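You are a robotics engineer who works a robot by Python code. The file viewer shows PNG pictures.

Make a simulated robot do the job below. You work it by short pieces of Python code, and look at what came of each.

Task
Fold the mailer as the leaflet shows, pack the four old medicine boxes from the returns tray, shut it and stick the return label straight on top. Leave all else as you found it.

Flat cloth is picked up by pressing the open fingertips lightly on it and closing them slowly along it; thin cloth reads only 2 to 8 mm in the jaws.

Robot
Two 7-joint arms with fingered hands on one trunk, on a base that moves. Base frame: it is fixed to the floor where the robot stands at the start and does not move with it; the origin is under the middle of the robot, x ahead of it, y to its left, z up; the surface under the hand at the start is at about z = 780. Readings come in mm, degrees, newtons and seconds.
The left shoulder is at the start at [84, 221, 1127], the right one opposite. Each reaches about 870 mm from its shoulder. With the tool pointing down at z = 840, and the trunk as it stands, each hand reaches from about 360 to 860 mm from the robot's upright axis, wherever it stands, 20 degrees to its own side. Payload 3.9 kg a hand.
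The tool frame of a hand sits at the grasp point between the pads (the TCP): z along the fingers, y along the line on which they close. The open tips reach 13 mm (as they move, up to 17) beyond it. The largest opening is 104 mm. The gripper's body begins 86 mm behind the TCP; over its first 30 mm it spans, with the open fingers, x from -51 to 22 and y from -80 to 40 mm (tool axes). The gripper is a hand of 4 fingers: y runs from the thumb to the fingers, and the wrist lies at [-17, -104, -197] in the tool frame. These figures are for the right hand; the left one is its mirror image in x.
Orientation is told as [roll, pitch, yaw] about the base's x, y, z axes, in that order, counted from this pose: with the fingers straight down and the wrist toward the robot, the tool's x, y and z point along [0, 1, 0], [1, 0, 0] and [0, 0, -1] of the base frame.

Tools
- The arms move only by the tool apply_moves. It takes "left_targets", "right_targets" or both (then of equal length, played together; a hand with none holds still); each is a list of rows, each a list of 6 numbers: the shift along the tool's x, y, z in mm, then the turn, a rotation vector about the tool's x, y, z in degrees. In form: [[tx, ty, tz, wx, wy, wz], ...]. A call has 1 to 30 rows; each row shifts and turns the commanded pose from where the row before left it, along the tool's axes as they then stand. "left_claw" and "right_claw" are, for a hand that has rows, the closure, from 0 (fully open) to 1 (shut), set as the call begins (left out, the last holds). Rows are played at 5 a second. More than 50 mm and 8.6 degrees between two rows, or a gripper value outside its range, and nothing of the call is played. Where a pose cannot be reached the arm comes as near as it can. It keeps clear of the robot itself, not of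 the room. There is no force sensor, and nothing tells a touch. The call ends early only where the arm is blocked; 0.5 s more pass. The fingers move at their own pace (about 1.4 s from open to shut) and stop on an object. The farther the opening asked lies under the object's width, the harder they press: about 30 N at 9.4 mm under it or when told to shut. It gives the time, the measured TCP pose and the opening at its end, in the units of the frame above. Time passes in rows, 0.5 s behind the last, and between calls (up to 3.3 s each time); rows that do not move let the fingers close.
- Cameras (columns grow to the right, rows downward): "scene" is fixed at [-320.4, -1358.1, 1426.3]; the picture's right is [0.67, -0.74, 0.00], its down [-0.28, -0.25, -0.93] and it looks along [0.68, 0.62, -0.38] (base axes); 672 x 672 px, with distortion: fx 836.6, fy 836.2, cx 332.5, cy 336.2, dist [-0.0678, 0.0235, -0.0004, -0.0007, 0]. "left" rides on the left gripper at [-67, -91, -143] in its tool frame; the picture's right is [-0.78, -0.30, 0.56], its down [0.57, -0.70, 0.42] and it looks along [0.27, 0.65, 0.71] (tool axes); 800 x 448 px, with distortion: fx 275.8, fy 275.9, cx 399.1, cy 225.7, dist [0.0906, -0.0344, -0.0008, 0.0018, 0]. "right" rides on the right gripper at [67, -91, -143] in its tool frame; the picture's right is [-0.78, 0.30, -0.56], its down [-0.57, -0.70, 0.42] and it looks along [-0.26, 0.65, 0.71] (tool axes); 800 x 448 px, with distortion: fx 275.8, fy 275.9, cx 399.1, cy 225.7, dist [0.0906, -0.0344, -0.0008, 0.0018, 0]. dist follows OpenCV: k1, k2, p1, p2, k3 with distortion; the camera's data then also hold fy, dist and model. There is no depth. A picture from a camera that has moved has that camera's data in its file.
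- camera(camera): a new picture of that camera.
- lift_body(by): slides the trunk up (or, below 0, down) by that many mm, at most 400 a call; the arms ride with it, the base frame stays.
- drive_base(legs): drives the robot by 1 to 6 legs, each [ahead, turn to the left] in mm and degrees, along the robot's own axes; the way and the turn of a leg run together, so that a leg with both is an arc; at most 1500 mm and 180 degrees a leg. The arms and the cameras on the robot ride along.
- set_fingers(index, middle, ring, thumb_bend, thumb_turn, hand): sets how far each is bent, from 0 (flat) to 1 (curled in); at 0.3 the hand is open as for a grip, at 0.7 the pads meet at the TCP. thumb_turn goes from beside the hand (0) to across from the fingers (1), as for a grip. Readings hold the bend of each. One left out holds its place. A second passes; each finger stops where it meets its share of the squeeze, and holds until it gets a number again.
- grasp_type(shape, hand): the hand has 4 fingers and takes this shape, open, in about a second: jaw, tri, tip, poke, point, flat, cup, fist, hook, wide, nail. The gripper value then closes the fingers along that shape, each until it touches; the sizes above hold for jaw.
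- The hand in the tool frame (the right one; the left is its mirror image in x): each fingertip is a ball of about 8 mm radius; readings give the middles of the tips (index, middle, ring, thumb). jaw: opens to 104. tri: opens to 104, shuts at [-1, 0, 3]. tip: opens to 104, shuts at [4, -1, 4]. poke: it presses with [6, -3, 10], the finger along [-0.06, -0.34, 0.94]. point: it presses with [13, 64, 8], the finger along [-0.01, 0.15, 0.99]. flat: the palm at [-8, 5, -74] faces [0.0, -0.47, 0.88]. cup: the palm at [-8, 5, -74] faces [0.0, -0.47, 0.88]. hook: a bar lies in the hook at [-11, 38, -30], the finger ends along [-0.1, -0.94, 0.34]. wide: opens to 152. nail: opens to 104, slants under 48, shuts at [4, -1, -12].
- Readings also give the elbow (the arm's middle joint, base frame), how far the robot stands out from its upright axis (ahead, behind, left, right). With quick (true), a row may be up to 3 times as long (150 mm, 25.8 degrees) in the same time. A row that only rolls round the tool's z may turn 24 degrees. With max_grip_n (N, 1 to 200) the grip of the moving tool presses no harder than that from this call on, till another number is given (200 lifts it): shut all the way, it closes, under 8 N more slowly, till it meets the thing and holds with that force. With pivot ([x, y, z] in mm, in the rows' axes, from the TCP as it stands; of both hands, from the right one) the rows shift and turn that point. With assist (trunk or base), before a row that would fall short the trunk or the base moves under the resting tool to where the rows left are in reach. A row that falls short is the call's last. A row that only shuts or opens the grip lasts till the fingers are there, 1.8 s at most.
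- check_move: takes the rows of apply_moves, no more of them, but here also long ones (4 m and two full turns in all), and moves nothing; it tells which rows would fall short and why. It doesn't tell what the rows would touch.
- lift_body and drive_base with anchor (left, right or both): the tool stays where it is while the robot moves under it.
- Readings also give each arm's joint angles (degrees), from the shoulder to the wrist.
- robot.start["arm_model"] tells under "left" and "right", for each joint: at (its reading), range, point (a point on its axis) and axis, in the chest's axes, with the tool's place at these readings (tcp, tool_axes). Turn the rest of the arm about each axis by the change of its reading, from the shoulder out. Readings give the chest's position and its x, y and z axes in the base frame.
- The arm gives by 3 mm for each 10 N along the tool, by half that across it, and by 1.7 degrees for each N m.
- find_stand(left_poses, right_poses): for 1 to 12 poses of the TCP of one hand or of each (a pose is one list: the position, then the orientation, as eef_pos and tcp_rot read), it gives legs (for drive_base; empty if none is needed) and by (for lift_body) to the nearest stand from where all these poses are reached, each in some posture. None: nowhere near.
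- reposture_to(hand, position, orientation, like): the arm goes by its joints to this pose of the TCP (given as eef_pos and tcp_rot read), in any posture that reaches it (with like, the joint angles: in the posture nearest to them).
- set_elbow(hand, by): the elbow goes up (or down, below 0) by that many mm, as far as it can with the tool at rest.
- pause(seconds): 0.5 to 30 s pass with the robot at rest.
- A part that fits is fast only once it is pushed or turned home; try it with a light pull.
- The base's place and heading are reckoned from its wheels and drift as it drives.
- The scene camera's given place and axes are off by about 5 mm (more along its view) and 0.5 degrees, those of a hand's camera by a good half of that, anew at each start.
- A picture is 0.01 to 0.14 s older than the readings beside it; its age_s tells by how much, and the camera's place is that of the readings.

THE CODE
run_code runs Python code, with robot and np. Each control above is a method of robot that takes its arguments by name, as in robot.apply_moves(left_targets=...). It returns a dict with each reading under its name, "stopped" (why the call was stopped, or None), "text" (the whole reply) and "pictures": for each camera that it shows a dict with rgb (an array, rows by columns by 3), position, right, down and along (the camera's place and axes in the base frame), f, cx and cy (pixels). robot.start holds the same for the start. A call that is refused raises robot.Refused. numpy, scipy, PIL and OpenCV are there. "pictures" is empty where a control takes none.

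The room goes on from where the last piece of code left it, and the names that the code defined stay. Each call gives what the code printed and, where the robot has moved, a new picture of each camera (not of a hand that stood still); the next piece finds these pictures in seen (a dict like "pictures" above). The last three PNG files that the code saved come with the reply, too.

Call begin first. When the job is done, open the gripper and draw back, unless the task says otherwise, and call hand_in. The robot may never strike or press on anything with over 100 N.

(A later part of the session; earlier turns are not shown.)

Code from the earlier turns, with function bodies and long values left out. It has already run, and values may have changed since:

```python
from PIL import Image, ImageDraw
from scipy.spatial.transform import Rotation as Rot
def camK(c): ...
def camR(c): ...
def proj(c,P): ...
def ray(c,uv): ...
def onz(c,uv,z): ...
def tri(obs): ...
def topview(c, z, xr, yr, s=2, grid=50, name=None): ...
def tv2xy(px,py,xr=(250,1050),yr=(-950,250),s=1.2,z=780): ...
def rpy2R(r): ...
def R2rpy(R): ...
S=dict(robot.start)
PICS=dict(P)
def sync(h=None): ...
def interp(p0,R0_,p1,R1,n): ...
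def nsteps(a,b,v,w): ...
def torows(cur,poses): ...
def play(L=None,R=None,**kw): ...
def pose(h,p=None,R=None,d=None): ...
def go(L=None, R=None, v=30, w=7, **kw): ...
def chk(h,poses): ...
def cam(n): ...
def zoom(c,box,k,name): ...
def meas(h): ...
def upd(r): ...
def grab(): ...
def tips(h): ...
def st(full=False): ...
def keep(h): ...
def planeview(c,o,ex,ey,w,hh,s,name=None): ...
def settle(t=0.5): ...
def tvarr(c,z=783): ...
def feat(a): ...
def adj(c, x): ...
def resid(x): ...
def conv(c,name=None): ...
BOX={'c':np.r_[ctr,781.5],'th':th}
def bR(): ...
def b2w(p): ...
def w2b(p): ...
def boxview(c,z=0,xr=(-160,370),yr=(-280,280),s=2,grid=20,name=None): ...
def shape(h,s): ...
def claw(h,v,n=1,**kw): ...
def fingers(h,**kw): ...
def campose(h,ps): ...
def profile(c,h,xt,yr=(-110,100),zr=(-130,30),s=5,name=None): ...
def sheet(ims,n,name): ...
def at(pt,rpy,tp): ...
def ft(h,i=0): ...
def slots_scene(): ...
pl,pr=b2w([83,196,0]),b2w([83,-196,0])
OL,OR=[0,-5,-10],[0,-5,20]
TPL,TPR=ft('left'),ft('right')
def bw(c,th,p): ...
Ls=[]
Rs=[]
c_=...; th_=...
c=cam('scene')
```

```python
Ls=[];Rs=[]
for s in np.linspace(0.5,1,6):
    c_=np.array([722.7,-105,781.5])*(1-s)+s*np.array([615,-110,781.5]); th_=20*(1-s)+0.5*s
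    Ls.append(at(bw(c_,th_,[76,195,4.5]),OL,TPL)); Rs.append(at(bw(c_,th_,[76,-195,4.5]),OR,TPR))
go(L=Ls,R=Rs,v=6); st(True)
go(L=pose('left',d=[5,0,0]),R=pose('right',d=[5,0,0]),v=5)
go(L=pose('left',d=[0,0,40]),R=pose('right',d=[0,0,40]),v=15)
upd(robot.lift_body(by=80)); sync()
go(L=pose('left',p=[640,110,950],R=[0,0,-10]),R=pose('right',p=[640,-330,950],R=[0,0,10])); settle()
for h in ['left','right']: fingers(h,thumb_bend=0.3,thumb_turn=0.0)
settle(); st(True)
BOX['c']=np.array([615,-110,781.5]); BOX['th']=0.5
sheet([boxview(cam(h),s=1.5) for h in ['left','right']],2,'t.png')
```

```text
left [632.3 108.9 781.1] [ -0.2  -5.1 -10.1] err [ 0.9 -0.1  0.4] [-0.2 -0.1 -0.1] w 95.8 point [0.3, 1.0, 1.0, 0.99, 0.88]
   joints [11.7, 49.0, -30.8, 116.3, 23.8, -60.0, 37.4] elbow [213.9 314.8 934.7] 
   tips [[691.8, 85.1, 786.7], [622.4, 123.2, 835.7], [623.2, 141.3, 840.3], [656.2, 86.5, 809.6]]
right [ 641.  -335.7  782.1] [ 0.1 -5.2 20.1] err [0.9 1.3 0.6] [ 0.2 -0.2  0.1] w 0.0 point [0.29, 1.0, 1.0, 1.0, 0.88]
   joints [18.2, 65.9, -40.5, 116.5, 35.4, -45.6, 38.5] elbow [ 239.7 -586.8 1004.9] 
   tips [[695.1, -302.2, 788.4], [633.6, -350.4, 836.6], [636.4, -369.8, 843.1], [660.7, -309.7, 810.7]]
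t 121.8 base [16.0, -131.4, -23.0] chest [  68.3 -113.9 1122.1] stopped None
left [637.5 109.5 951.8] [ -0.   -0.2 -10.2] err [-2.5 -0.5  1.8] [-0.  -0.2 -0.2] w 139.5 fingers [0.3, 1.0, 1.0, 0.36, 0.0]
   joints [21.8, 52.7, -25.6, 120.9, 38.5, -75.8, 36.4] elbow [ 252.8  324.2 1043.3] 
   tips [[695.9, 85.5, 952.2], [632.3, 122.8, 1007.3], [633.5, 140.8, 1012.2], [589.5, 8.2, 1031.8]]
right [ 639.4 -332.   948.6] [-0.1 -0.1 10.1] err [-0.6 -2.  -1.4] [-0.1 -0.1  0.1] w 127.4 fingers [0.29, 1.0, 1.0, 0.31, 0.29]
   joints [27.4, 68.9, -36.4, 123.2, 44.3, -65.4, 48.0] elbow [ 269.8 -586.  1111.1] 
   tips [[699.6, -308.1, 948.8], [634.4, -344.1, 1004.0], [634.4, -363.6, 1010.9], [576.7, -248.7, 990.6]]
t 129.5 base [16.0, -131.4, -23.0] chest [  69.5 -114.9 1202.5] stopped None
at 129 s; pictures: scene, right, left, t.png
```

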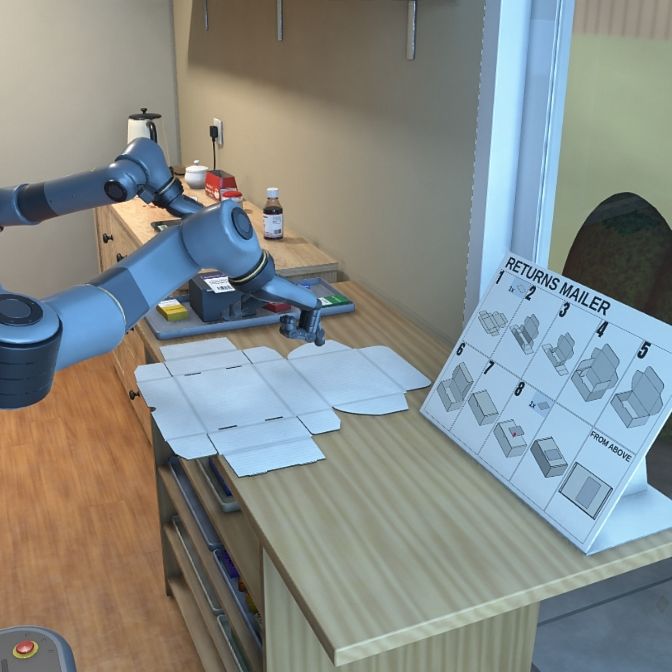

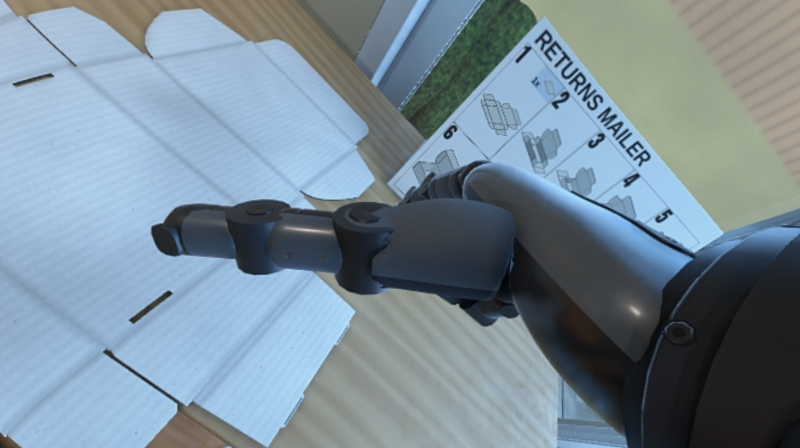

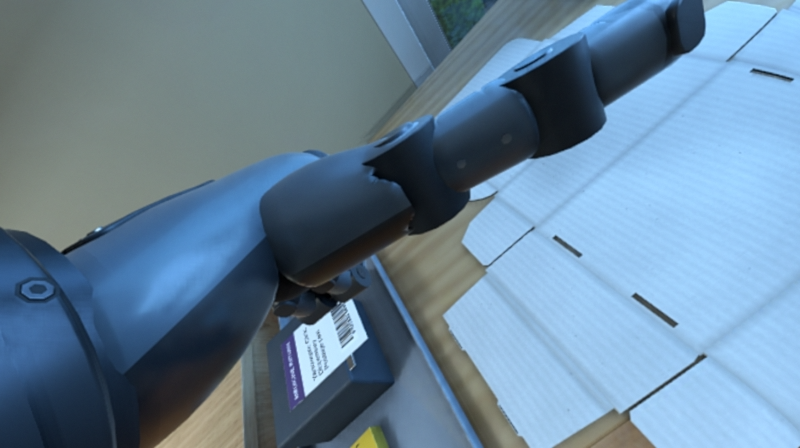

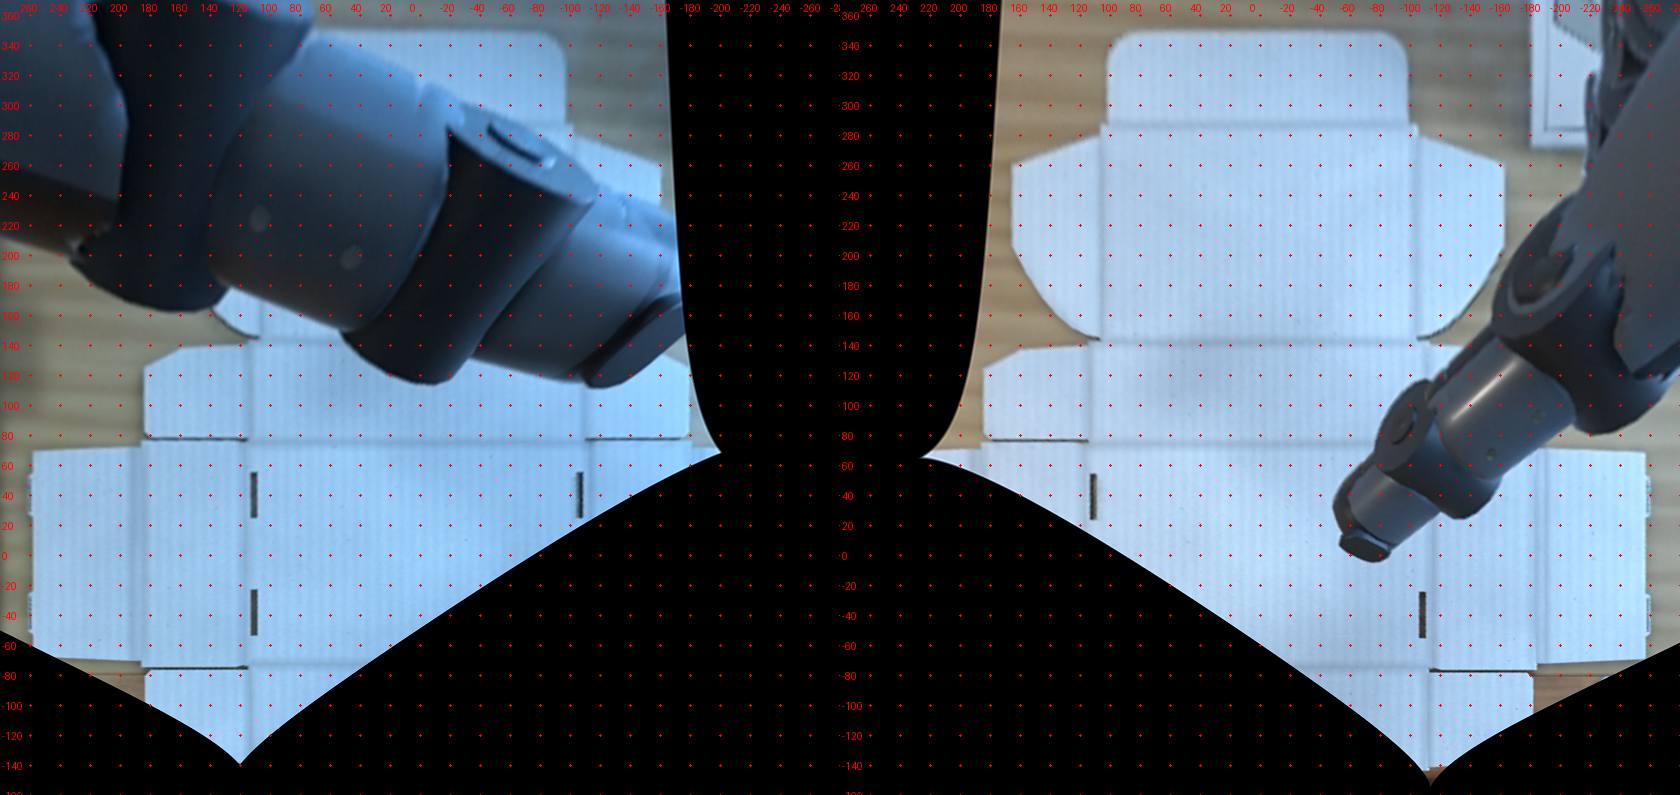

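```python
BOX['c']=np.array([615.3,-109,781.5])
shape('left','jaw'); shape('right','jaw')
go(L=pose('left',p=[730,130,890],R=[-55,-5,-10]),R=pose('right',p=[760,-130,900],R=[0,0,0])); settle(1); st()
p,R=meas('right'); print(R.T@(cam('left')['position']-p))
ims=[];FT={}
for b,tb in [(0,0),(0.15,0.15),(0.3,0.3),(0.45,0.45),(0.6,0.6),(0.7,0.7)]:
    fingers('right',index=b,middle=b,ring=b,thumb_bend=tb,thumb_turn=1); settle(1.5); c=cam('left'); print(b,S['right_bend'],S['right_fingertips']); FT[b]=S['right_fingertips']
    ims.append(profile(c,'right',5,yr=(-130,120),zr=(-170,30),s=2.6))
sheet(ims,2,'s.png')
```

```text
left [730.4 131.  890.5] [-54.7  -5.2  -9.9] err [0.4 1.  0.5] [ 0.3 -0.2  0.1] w 95.8 jaw [0.3, 0.3, 0.3, 0.36, 0.98]
right [ 758.5 -131.8  897.9] [0.  0.  0.3] err [-1.5 -1.8 -2.1] [-0.  -0.   0.3] w 96.6 jaw [0.32, 0.3, 0.3, 0.1, 0.98]
t 136.0 base [16.0, -131.4, -23.0] chest [  69.4 -114.4 1202.7] stopped None
[ 353.3 -109.1 -114.5]
0 [0.0, 0.0, 0.0, 0.05, 0.95] [[17.0, 97.5, -26.7], [-11.3, 106.0, -18.7], [-39.7, 96.5, -23.5], [2.1, -78.3, -6.9]]
0.15 [0.15, 0.15, 0.15, 0.2, 0.96] [[13.1, 79.5, -7.7], [-11.6, 85.2, -2.5], [-37.1, 79.5, -9.3], [0.9, -72.5, -3.8]]
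0.3 [0.31, 0.3, 0.3, 0.35, 0.97] [[12.6, 57.2, 2.8], [-10.6, 60.2, 4.3], [-35.1, 59.6, 0.8], [0.8, -60.4, 1.0]]
0.45 [0.31, 0.45, 0.45, 0.44, 0.99] [[12.5, 57.2, 4.7], [-11.0, 40.8, 4.0], [-32.9, 40.0, 0.0], [0.0, -41.9, 2.9]]
0.6 [0.6, 0.6, 0.6, 0.6, 1.0] [[8.7, 20.2, 4.0], [-11.1, 19.9, 3.4], [-31.1, 20.5, 1.0], [1.5, -21.8, 3.5]]
0.7 [0.69, 0.7, 0.7, 0.7, 1.0] [[7.4, 8.2, 4.1], [-11.4, 7.9, 4.7], [-30.3, 8.5, 1.1], [0.3, -9.7, 3.8]]
at 161 s; pictures: scene, right, left, s.png
```

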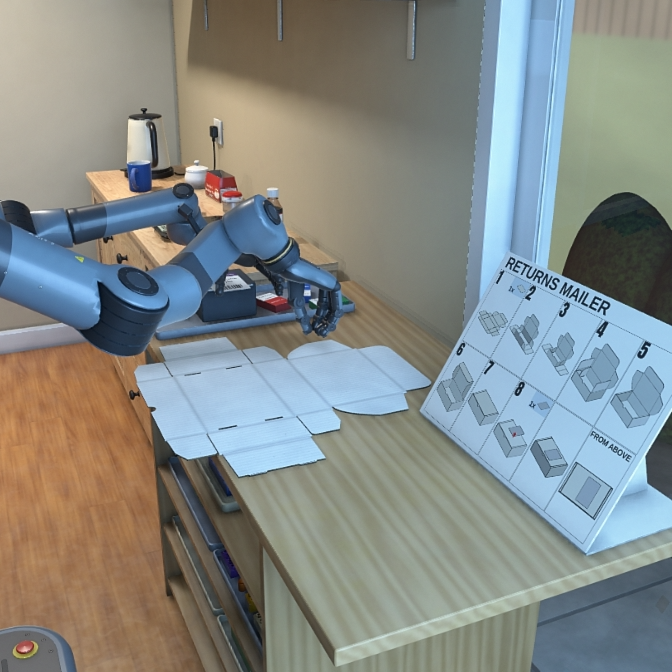

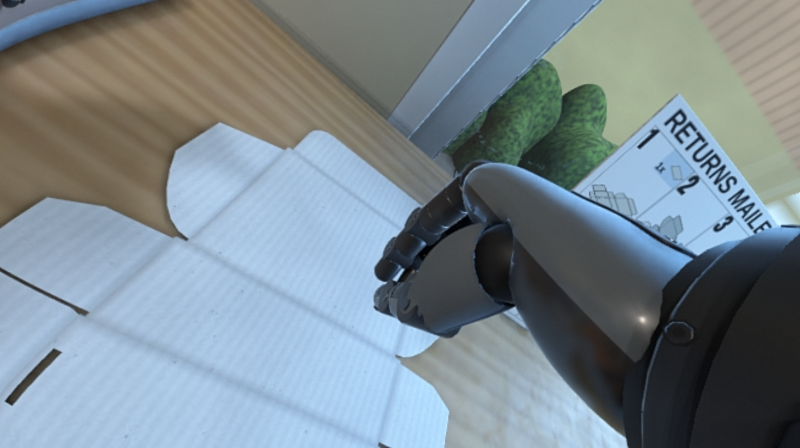

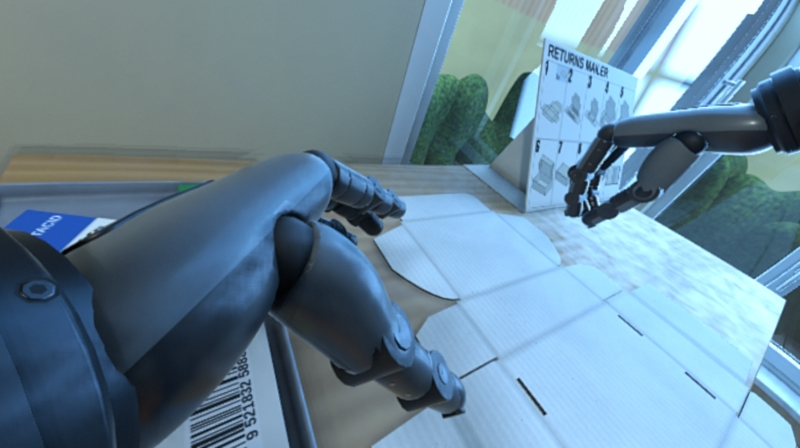

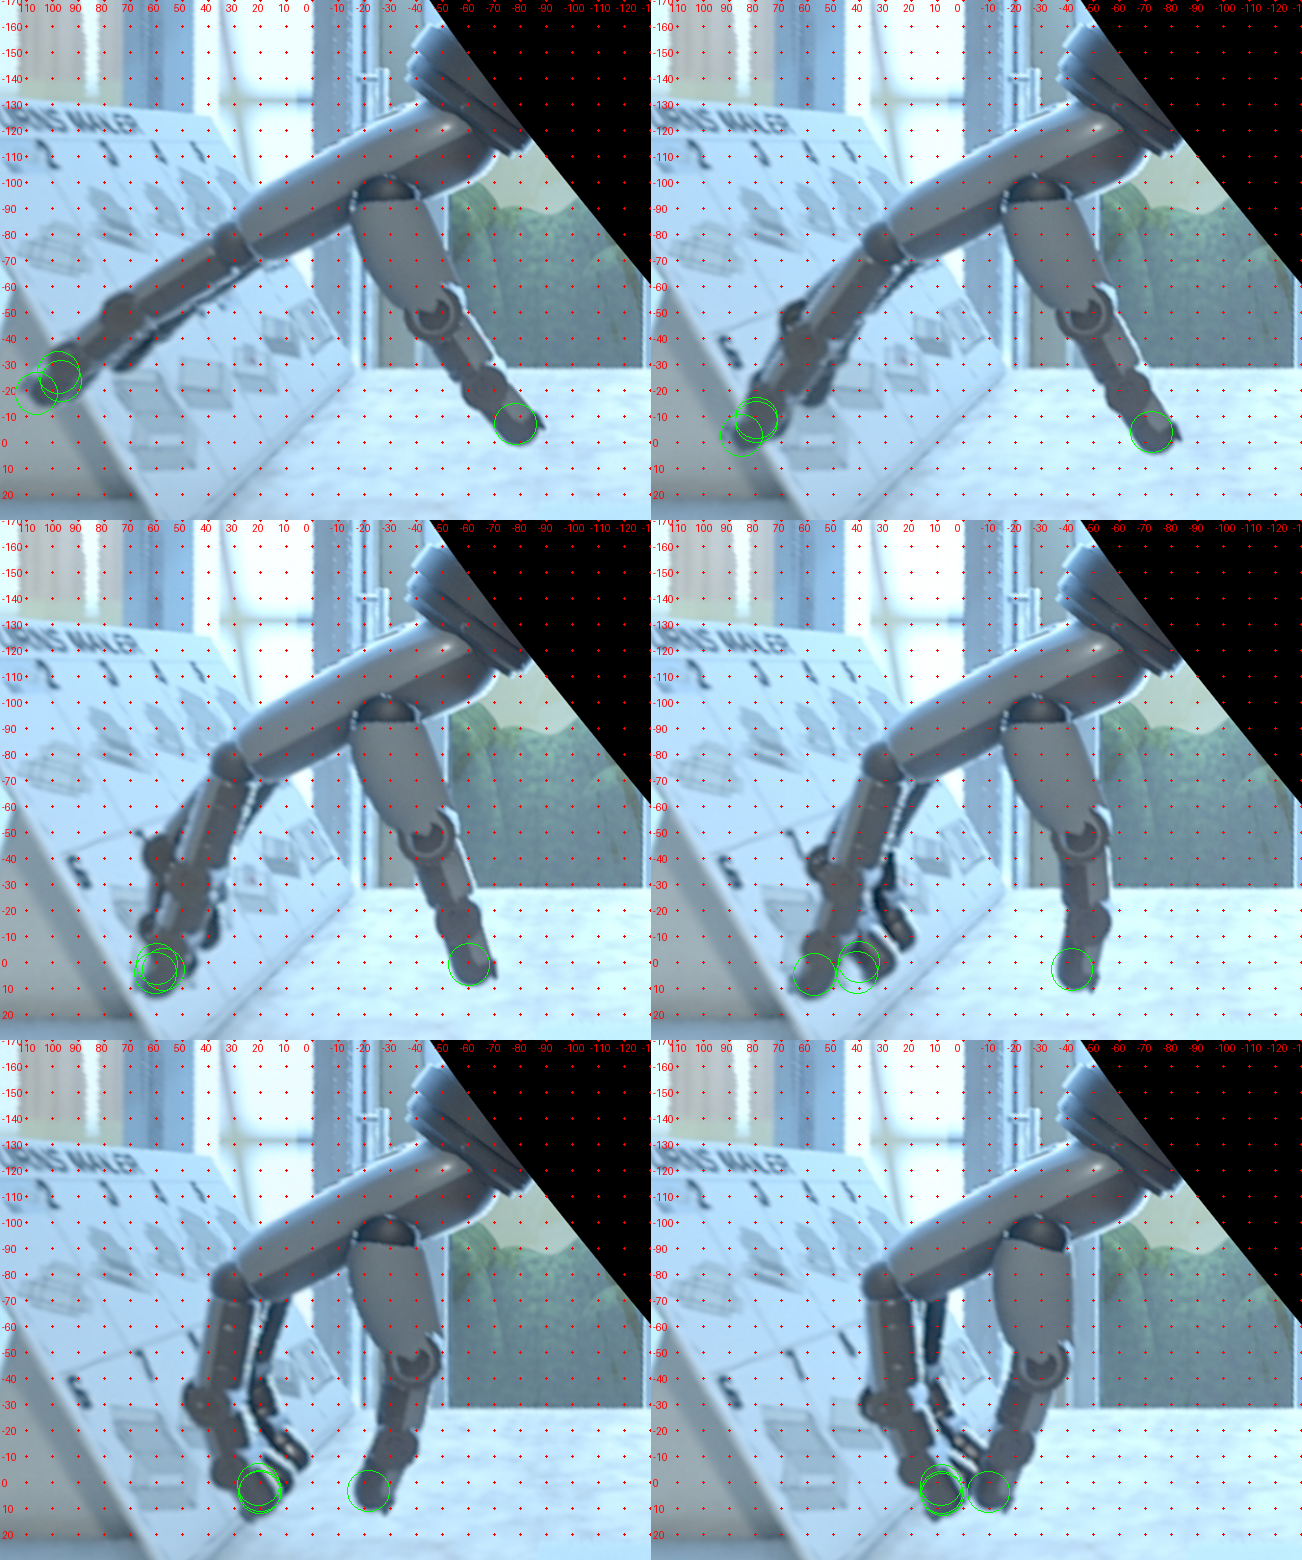

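```python
from matplotlib.path import Path as MPath
```

```text
Traceback (most recent call last):
  File "code26", line 2, in <module>
    from matplotlib.path import Path as MPath
ModuleNotFoundError: No module named 'matplotlib'
at 161 s; pictures: none, as the robot has not moved
```

```python
TH=1.6
def mir(p): return [(a,-b) for a,b in p][::-1]
ear_f=[(-77,113),(-77,179),(-81,183),(-124,183),(-137,158),(-140,113)]
ear_b=[(-a,b) for a,b in ear_f][::-1]
dust=[(144,105),(148,120),(165,137),(185,152),(207,163.5),(259,163.5),(279,105)]
side=[(-75.5,115.5),(75.5,115.5),(75.5,184.5),(-75.5,184.5)]
spine=[(-71.5,184.5),(71.5,184.5),(71.5,191.5),(-71.5,191.5)]
inner=[(-71.5,191.5),(71.5,191.5),(68.5,257.5),(-68.5,257.5)]
# name: parent, polygon, hinge point, outward direction
PAN={'floor':(None,[(-74.5,-115.5),(74.5,-115.5),(74.5,115.5),(-74.5,115.5)],None,None),
 'F':('floor',[(-74.5,-113),(-74.5,113),(-142.5,113),(-142.5,10),(-133,0),(-142.5,-10),(-142.5,-113)],(-74.5,0),(-1,0)),
 'B':('floor',[(74.5,-113),(74.5,113),(142,113),(142,-113)],(74.5,0),(1,0)),
 'lid':('B',[(142,-105),(142,105),(286.5,105),(286.5,-105)],(142,0),(1,0)),
 'T':('lid',[(286.5,-100),(286.5,100),(331,100),(345,94),(350.5,80),(350.5,-80),(345,-94),(331,-100)],(286.5,0),(1,0))}
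for sg,n in [(1,'L'),(-1,'R')]:
    m=(lambda p:p) if sg>0 else mir
    PAN['eF'+n]=('F',m(ear_f),(0,113*sg),(0,sg)); PAN['eB'+n]=('B',m(ear_b),(0,113*sg),(0,sg))
    PAN['D'+n]=('lid',m(dust),(0,105*sg),(0,sg)); PAN['S'+n]=('floor',m(side),(0,115.5*sg),(0,sg))
    PAN['P'+n]=('S'+n,m(spine),(0,184.5*sg),(0,sg)); PAN['I'+n]=('P'+n,m(inner),(0,191.5*sg),(0,sg))
ANG={k:0. for k in PAN if k!='floor'}
def frames(A=None,box=None):
    A={**ANG,**(A or {})}; box=box or BOX
    Rb=Rot.from_euler('z',box['th'],degrees=True).as_matrix()
    Fm={'floor':(Rb,np.array(box['c'],float)-[0,0,TH/2])}
    for k,(par,poly,hp,od) in PAN.items():
        if par is None: continue
        ax=np.cross([od[0],od[1],0],[0,0,1]); Rl=Rot.from_rotvec(ax*np.radians(A[k])).as_matrix(); h=np.array([hp[0],hp[1],0.])
        Rp,tp=Fm[par]; Fm[k]=(Rp@Rl,tp+Rp@(h-Rl@h))
    return Fm
def ppt(k,p,A=None,box=None):
    R,t=frames(A,box)[k]; p=np.asarray(p,float)
    if p.shape[-1]==2: p=np.concatenate([p,np.zeros(p.shape[:-1]+(1,))],-1)
    return p@R.T+t
def polydist(poly,q):
    P_=np.array(poly,float); Q_=np.roll(P_,-1,0); d=Q_-P_
    w=q[:,None,:2]-P_[None]; t=np.clip((w*d).sum(-1)/(d*d).sum(-1),0,1)
    de=np.linalg.norm(w-t[...,None]*d,axis=-1).min(1)
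    cr=((P_[None,:,1]>q[:,None,1])!=(Q_[None,:,1]>q[:,None,1]))&(q[:,None,0]<d[None,:,0]*(q[:,None,1]-P_[None,:,1])/(d[None,:,1]+1e-12)+P_[None,:,0])
    ins=cr.sum(1)%2==1
    return np.sqrt(np.where(ins,0,de)**2+q[:,2]**2)
def ik2(a,b,l1,l2,side):
    d=b-a; L=np.linalg.norm(d); L=min(L,l1+l2-1e-3); u=d/np.linalg.norm(d); x=(l1*l1-l2*l2+L*L)/(2*L); hh=np.sqrt(max(l1*l1-x*x,0))
    n=side-u*(side@u); n/=np.linalg.norm(n); return a+u*x+n*hh
def handballs(h,tp=None):
    T=np.array(tp if tp is not None else S[h+'_fingertips'],float).copy(); sg=1 if h=='right' else -1; T[:,0]*=sg
    B=[]
    def seg(a,b,r0,r1,name):
        n=max(2,int(np.linalg.norm(b-a)/5)+1)
        for s in np.linspace(0,1,n): B.append((*(a+(b-a)*s),r0+(r1-r0)*s,name))
    for i,(x0,l1,l2,l3) in enumerate([(11,48,27,13),(-11,51,29,15),(-33,48,27,13)]):
        m=np.array([x0,31,-76.]) if i<2 else np.array([x0,27,-78.]); t=T[i]
        dd=np.linalg.norm(t-m); a0=np.arctan2(t[2]-m[2],t[1]-m[1]); best=None
        for q in np.radians(np.arange(0,115,2.)):
            e=l1+l2*np.exp(1j*q)+l3*np.exp(1j*q*1.65)
            if best is None or abs(abs(e)-dd)<best[0]: best=(abs(abs(e)-dd),q,np.angle(e))
        _,q,ae=best; a=a0-ae
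        p1=m+[(t[0]-x0)*.5,l1*np.cos(a),l1*np.sin(a)]; p2=p1+[(t[0]-x0)*.3,l2*np.cos(a+q),l2*np.sin(a+q)]
        nm='imr'[i]; seg(m,p1,10,10,nm+'1'); seg(p1,p2,10,9,nm+'2'); seg(p2,t,9,8,nm+'3')
    b=np.array([4,-28,-97.]); t=T[3]; mc=ik2(b,t,52,48 if np.linalg.norm(t-b)>92 else 42,np.array([0.3*(t[0]>30),-1,0.3]))
    seg(b,mc,16,12,'t1'); ip=ik2(mc,t,32,19,np.array([0,-1,0.5])); seg(mc,ip,11,10,'t2'); seg(ip,t,10,8,'t3')
    for x0 in [10,-12,-38]: seg(np.array([x0,25,-80.]),np.array([x0*.6-7,-52,-119.]),12,16,'palm')
    seg(np.array([-17,-64,-138.]),np.array([-17,-104,-197.]),33,48,'wrist')
    B.append((67,-91,-143,20,'cam'))
    C=np.array([b[:4] for b in B]); C[:,0]*=sg
    return C,[b[4] for b in B]
def clear(h,ps,A=None,tp=None,lim=6,box=None,skip=()):
    C,N=handballs(h,tp); Wp=ps[0]+C[:,:3]@ps[1].T; out={}
    for k,(R,t) in frames(A,box).items():
        if k in skip: continue
        d=polydist(PAN[k][1],(Wp-t)@R)-C[:,3]-TH/2; i=d.argmin()
        if d[i]<lim: out[k]=(N[i],round(float(d[i]),1))
    dx=np.maximum(535-Wp[:,0],0); dz=Wp[:,2]-780; d=np.where(dz>0,np.hypot(dx,dz),np.where(dx>0,dx,dz))-C[:,3]; i=d.argmin()
    if d[i]<lim: out['table']=(N[i],round(float(d[i]),1))
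    return out
def handgap(pl,pr,tl=None,tr=None):
    A_,Na=handballs('left',tl);B_,Nb=handballs('right',tr)
    a=pl[0]+A_[:,:3]@pl[1].T; b=pr[0]+B_[:,:3]@pr[1].T
    d=np.linalg.norm(a[:,None]-b[None],axis=-1)-A_[:,3,None]-B_[None,:,3]; i,j=np.unravel_index(d.argmin(),d.shape)
    return round(float(d[i,j]),1),Na[i],Nb[j]
def overlay(c,A=None,box=None,k=2,name=None,only=None,hands=(),col=(255,0,0),bx=None):
    if box is None: box=(0,0,c['rgb'].shape[1],c['rgb'].shape[0])
    im=Image.fromarray(c['rgb']).crop(box).resize((int((box[2]-box[0])*k),int((box[3]-box[1])*k)),Image.LANCZOS); d=ImageDraw.Draw(im)
    for n,(R,t) in frames(A,bx).items():
        if only is not None and n not in only: continue
        Pp=np.array(PAN[n][1]+PAN[n][1][:1],float); Pp=np.concatenate([np.linspace(a,b,8) for a,b in zip(Pp[:-1],Pp[1:])])
        uv=(proj(c,np.c_[Pp,np.zeros(len(Pp))]@R.T+t)+0.5-box[:2])*k
        for a,b in zip(uv[:-1],uv[1:]):
            if np.isfinite(a).all() and np.isfinite(b).all(): d.line([tuple(a),tuple(b)],fill=col)
    for h in hands:
        C,N=handballs(h); p,R=meas(h); Wp=p+C[:,:3]@R.T; uv=(proj(c,Wp)+0.5-box[:2])*k; rr=C[:,3]*c['f']*k/((Wp-c['position'])@c['along'])
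        for (a,b),r in list(zip(uv,rr))[::2]:
            if np.isfinite(a) and r>0: d.ellipse([a-r,b-r,a+r,b+r],outline=(0,255,0))
    if name: im.save(name)
    return im
shape('right','point'); settle(1.5)
overlay(cam('scene'),box=(100,180,460,500),k=3,name='o1.png',hands=['right'])
overlay(cam('left'),box=(400,0,800,448),k=2.5,name='o2.png',hands=['right']); print(S['right_fingertips'])
print(chk('left',pose('left',p=b2w([10,35,11]),R=[0,-3,-65])))
for yaw in [15,30]:
    ps=[at(ppt('F',[-130,-45,-9],{'F':a}),[0,-25,yaw],ft('right')) for a in [-15,20,60,100,135]]
    print(chk('right',ps))
    for a,p_ in zip([-15,20,60,100,135],ps): print(a,clear('right',p_,{'F':max(a,0)}),handgap(pose('left',p=b2w([10,35,11]),R=[0,-3,-65]),p_))
```

```text
[[13.2, 62.6, 0.7], [-10.9, -7.1, -55.6], [-30.3, -9.9, -60.1], [19.3, 30.1, -26.5]]
every row is in reach
left fingertips at the last pose, as now bent (base frame): [[529.0, -380.0, 792.0], [552.0, -381.0, 791.0], [575.0, -379.0, 794.0], [538.0, -261.0, 788.0]]
every row is in reach
right fingertips at the last pose, as now bent (base frame): [[460.0, -375.0, 827.0], [370.0, -385.0, 848.0], [362.0, -403.0, 851.0], [420.0, -363.0, 836.0]]
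-15 {'F': ('i2', -8.6)} (138.8, 'i3', 'i2')
20 {'F': ('i2', -8.1)} (139.0, 'i3', 'i3')
60 {'F': ('i2', -4.6)} (117.0, 'i1', 'i3')
100 {'F': ('i3', 0.2)} (80.9, 'i1', 'i3')
135 {'F': ('i3', 0.2)} (51.2, 'i2', 'i3')
every row is in reach
right fingertips at the last pose, as now bent (base frame): [[460.0, -375.0, 827.0], [376.0, -408.0, 848.0], [373.0, -428.0, 851.0], [419.0, -374.0, 836.0]]
-15 {'F': ('i2', -8.6)} (138.5, 'i3', 'i2')
20 {'F': ('i2', -7.9)} (139.0, 'i3', 'i3')
60 {'F': ('i2', -4.9)} (117.0, 'i1', 'i3')
100 {'F': ('i3', 0.2)} (80.9, 'i1', 'i3')
135 {'F': ('i3', 0.2)} (51.2, 'i2', 'i3')
at 170 s; pictures: scene, right, o1.png, o2.png
```

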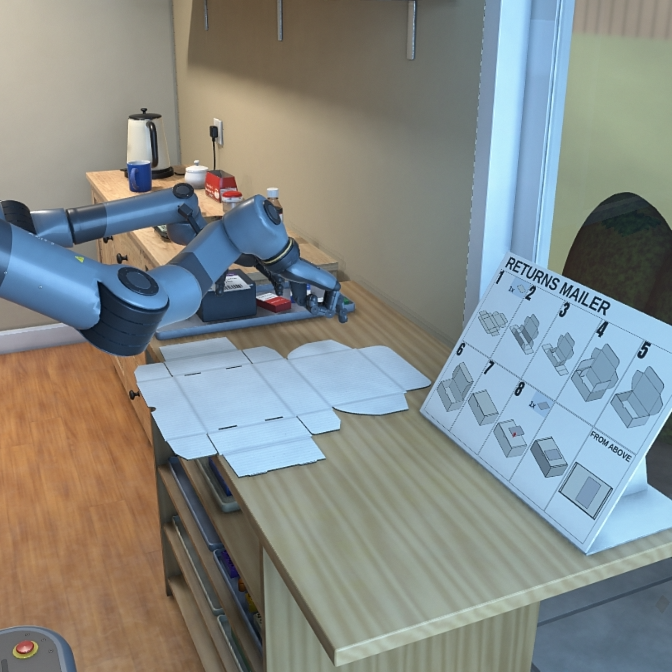

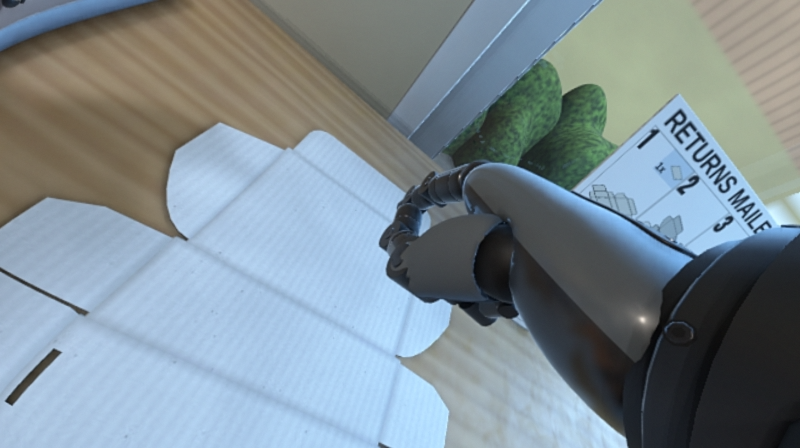

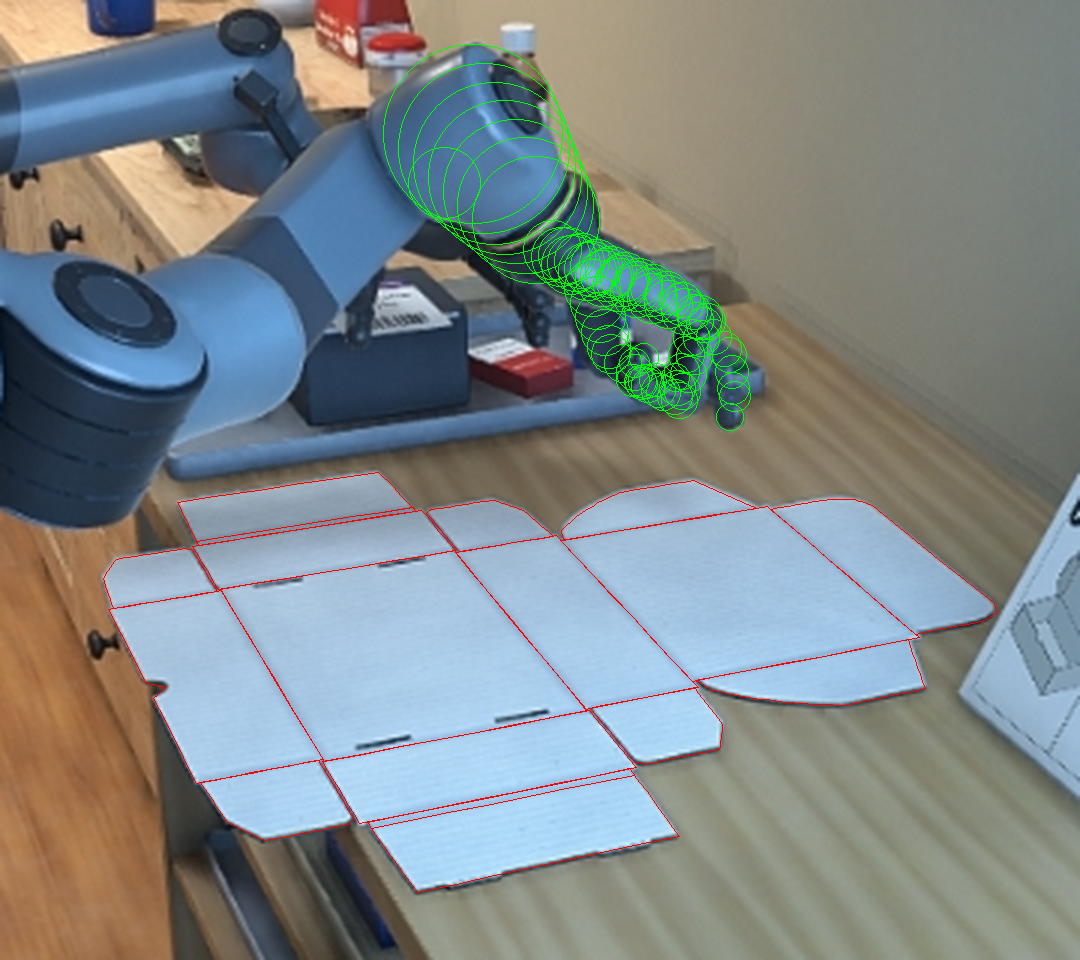

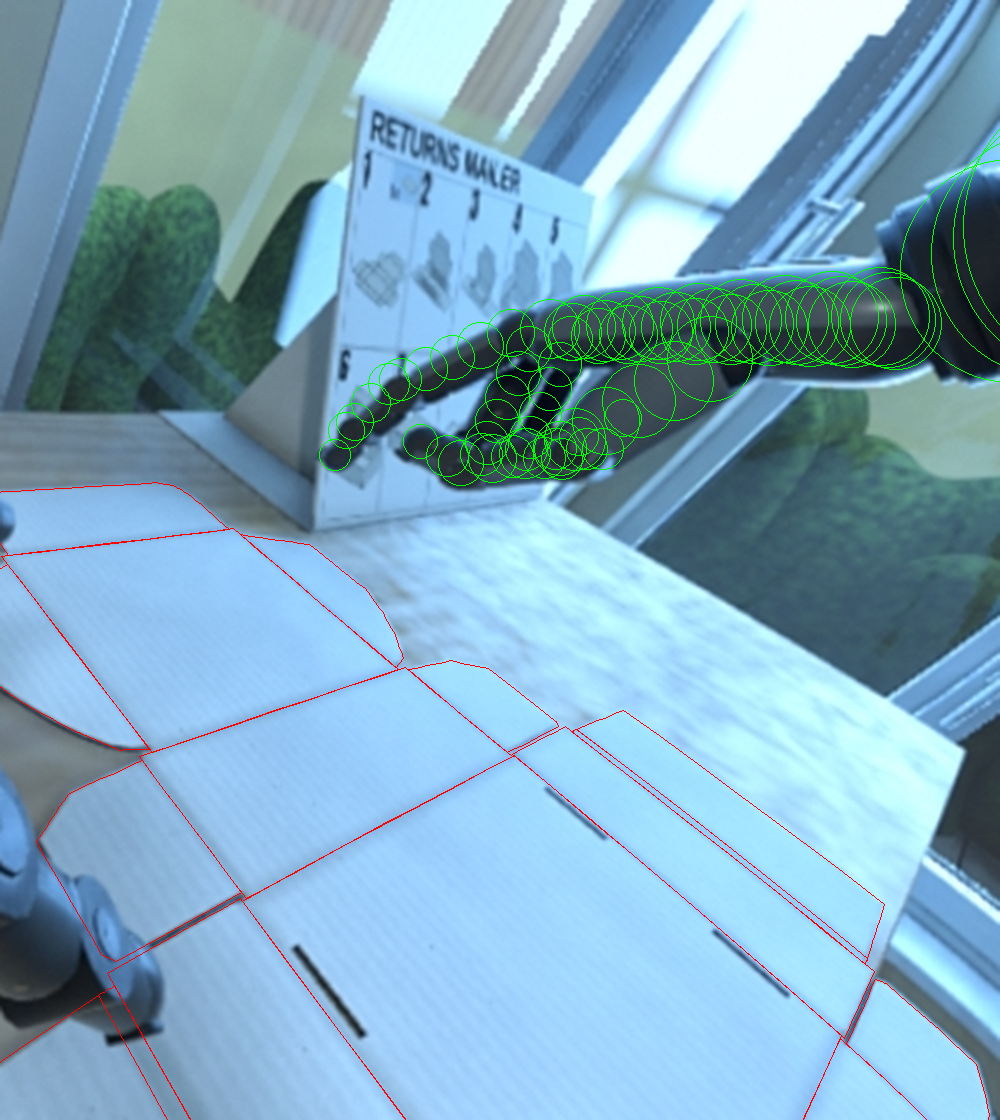

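```python
TPR=ft('right')
HL=pose('left',p=b2w([15,35,11]),R=[0,-2,-65])
OR=[0,-35,35]
p_pre=at(b2w([-175,-55,-45]),OR,TPR); p_in=at(b2w([-125,-45,-45]),OR,TPR)
print(chk('right',[at(b2w([-175,-55,100]),OR,TPR),p_pre,p_in])); print(clear('right',p_pre,lim=20),clear('right',p_in,lim=20))
go(R=at(b2w([-175,-55,110]),OR,TPR))
go(L=(HL[0]+[0,0,60],HL[1]))
go(L=(HL[0]+[0,0,8],HL[1]),v=15)
go(L=(HL[0]+[0,0,-3],HL[1]),v=3); st(True)
```

```text
every row is in reach
right fingertips at the last pose, as now bent (base frame): [[383.0, -342.0, 737.0], [300.0, -383.0, 743.0], [299.0, -403.0, 745.0], [341.0, -344.0, 739.0]]
{} {'F': ('i1', 2.0), 'eFR': ('palm', 7.9)}
left [628.4 -75.  792.6] [  0.2  -1.9 -65. ] err [-1.6 -1.1  3.1] [ 0.2 -0.1  0. ] w 95.8 jaw [0.3, 0.3, 0.3, 0.36, 0.98]
   joints [29.5, 30.4, -42.5, 95.2, 55.6, -58.3, -21.8] elbow [304.2 227.1 988.7] 
   tips [[642.8, -133.7, 792.1], [664.3, -124.6, 789.8], [685.2, -113.6, 793.8], [603.1, -20.5, 790.2]]
right [ 408.1 -207.1  853.1] [  0.  -34.9  35.3] err [ 2.1 -1.1 -3.1] [-0.1  0.1  0.3] w 0.0 point [0.29, 1.0, 1.0, 1.0, 0.87]
   joints [-29.0, 64.0, -35.0, 129.4, -90.5, -14.5, 121.8] elbow [  56.9 -585.5 1075.1] 
   tips [[442.7, -166.4, 888.3], [383.7, -237.8, 894.6], [390.9, -256.4, 896.7], [404.7, -185.9, 892.1]]
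t 182.7 base [16.0, -131.4, -23.0] chest [  68.5 -114.7 1202.4] stopped None
at 183 s; pictures: scene, right, left
```

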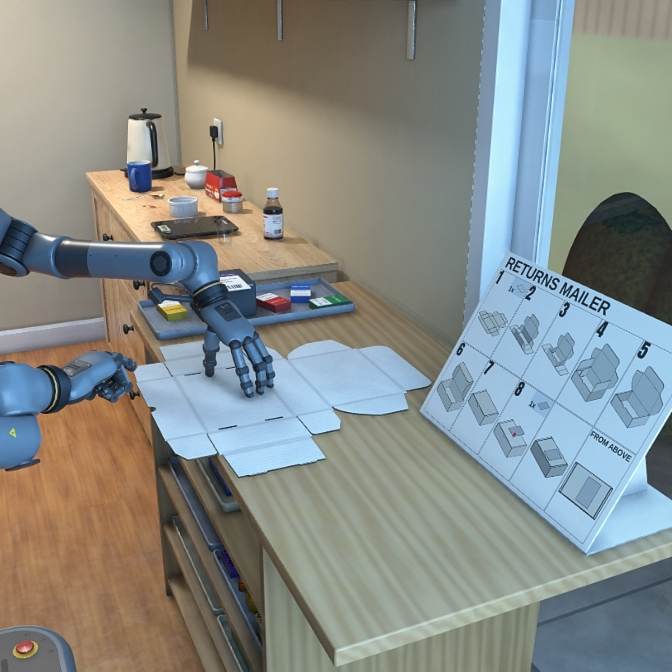

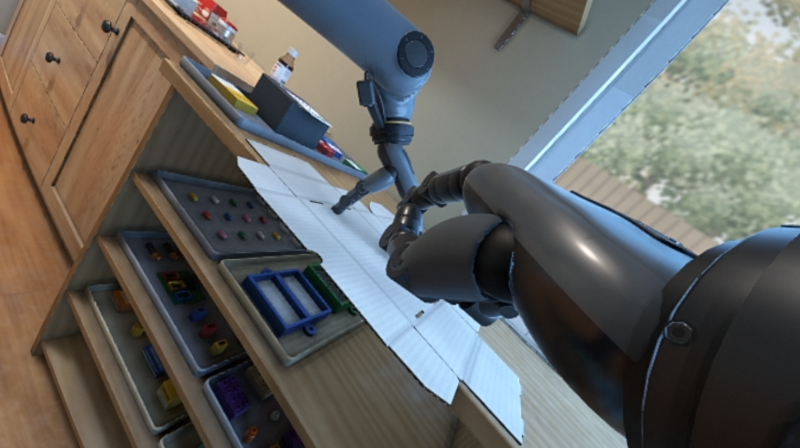

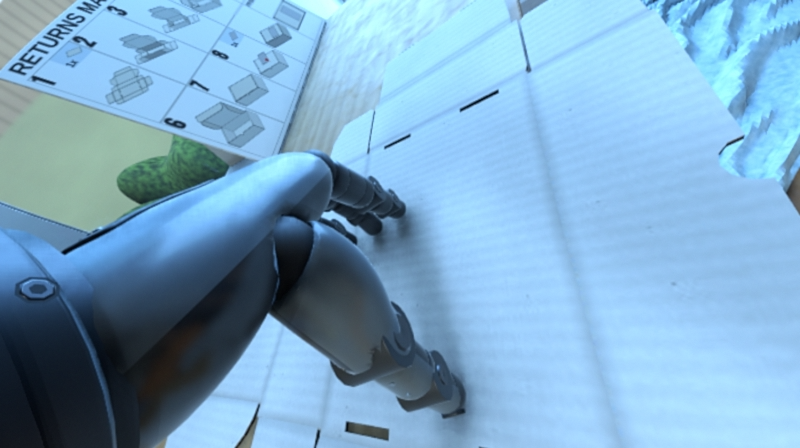

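```python
go(R=[p_pre,p_in],v=20); st(True)
def Farc(a,r=53,y=-45,n=-9): return ppt('F',[-74.5-r,y,n],{'F':a})
go(R=[at(Farc(a),OR,TPR) for a in range(-30,61,10)],v=8); st(True)
overlay(cam('scene'),{'F':65},box=(100,280,360,500),k=4,name='o1.png')
```

```text
left [627.5 -73.6 793.9] [  0.2  -1.6 -65. ] err [-2.5  0.2  4.4] [ 0.4 -0.   0. ] w 92.8 jaw [0.3, 0.3, 0.3, 0.4, 0.98]
   joints [29.6, 30.4, -42.6, 95.2, 55.5, -58.7, -21.6] elbow [303.5 228.1 994.3] 
   tips [[641.9, -132.3, 793.1], [663.3, -123.2, 790.8], [684.2, -112.3, 794.8], [603.3, -22.0, 791.2]]
right [ 455.5 -198.8  700.2] [  0.  -35.   35.2] err [-0.5 -3.3 -1. ] [ 0.  -0.   0.2] w 0.0 point [0.29, 1.0, 1.0, 1.0, 0.87]
   joints [-3.5, 52.8, -55.3, 96.1, -117.5, -22.9, 154.5] elbow [ 148.6 -550.8 1009.5] 
   tips [[490.1, -158.3, 735.5], [430.9, -229.5, 741.7], [438.1, -248.1, 743.8], [452.1, -177.6, 739.2]]
t 187.8 base [16.0, -131.4, -23.0] chest [  68.3 -114.4 1202.6] stopped None
left [630.2 -75.1 796. ] [  0.3  -1.6 -64.9] err [ 0.2 -1.2  6.5] [ 0.5 -0.1  0.1] w 90.8 jaw [0.3, 0.31, 0.3, 0.4, 0.98]
   joints [29.9, 30.3, -42.6, 95.2, 55.4, -58.9, -21.2] elbow [306.5 224.5 991.5] 
   tips [[644.7, -133.7, 795.2], [665.2, -123.7, 793.6], [687.0, -113.6, 796.9], [606.3, -24.6, 793.6]]
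right [ 469.7 -197.4  784.9] [ -0.2 -34.9  35.3] err [-2.4 -2.  -1.9] [-0.2 -0.   0.2] w 95.8 point [0.31, 1.0, 1.0, 1.0, 0.87]
   joints [-13.0, 54.9, -41.2, 111.3, -104.3, -11.1, 138.3] elbow [ 111.7 -561.3 1021.8] 
   tips [[502.8, -157.4, 819.5], [445.2, -227.9, 826.5], [452.4, -246.6, 828.6], [466.3, -176.1, 823.8]]
t 192.7 base [16.0, -131.4, -23.0] chest [  68.3 -115.2 1202.5] stopped None
at 194 s; pictures: scene, right, left, o1.png
```

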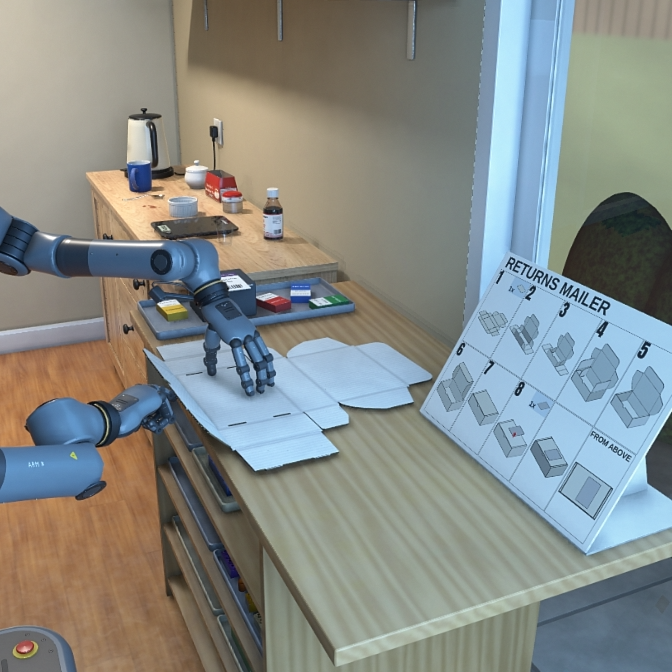

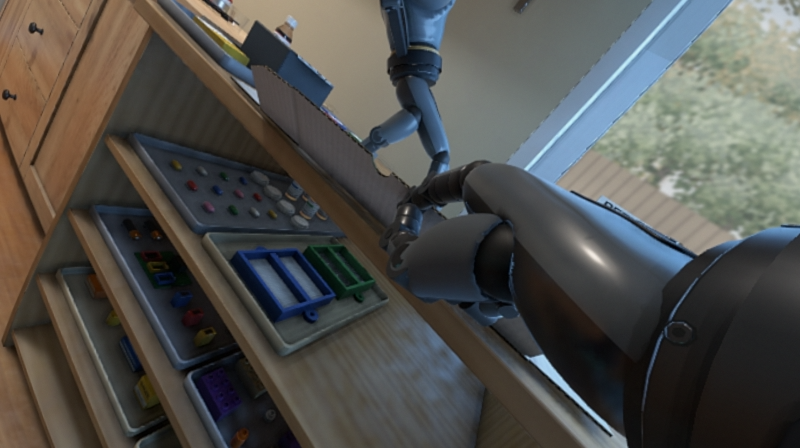

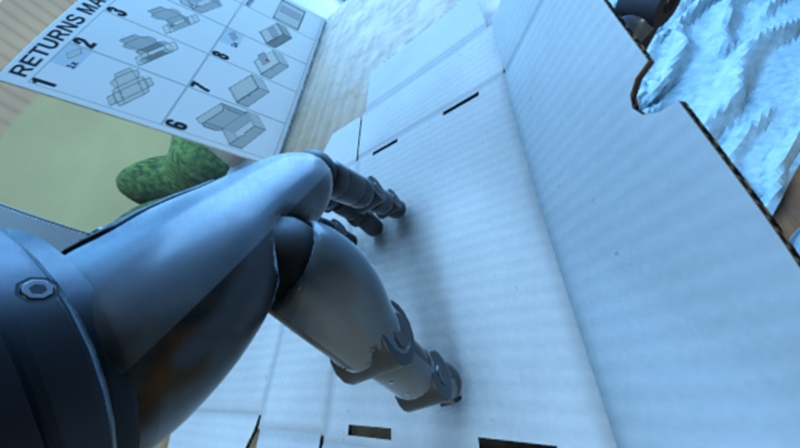

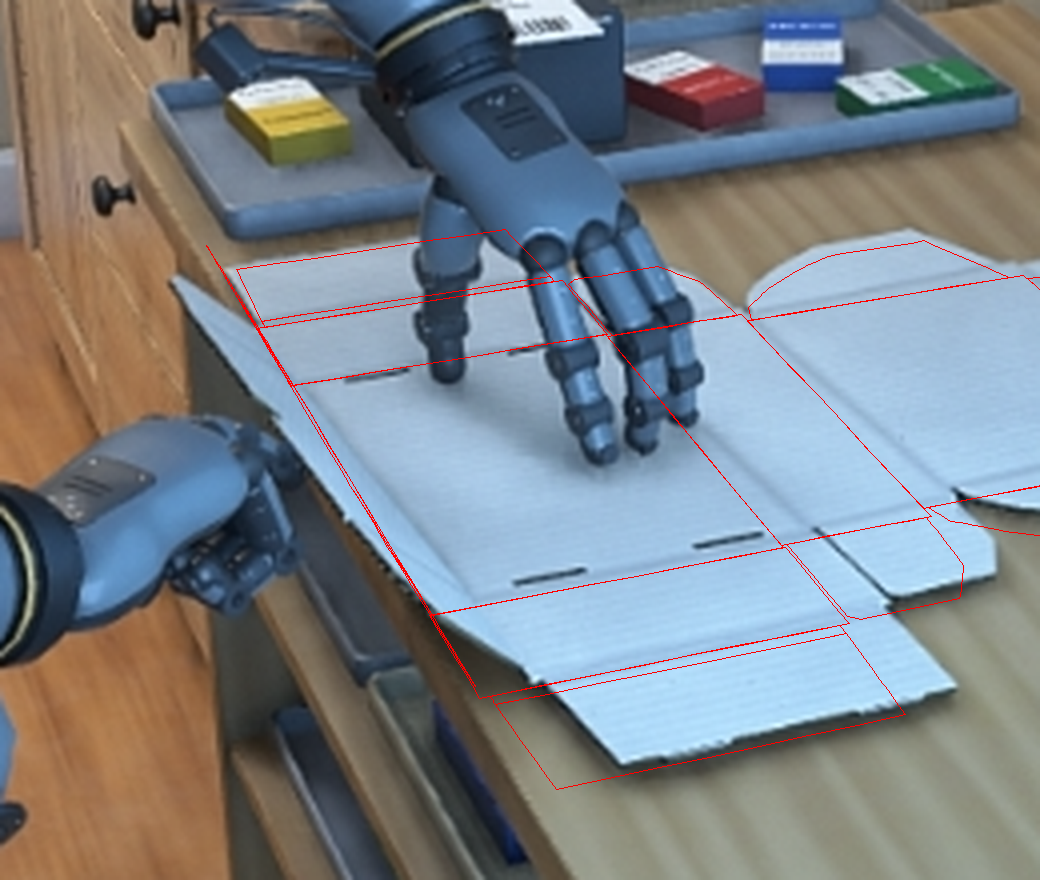

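```python
c=PICS['right']; zoom(c,(320,110,540,330),5,'z1.png')
c=PICS['left']; zoom(c,(560,0,800,160),5,'z2.png')
c=PICS['scene']; zoom(c,(120,340,280,480),7,'z3.png')
```

```text
at 194 s; pictures: z1.png, z2.png, z3.png
```

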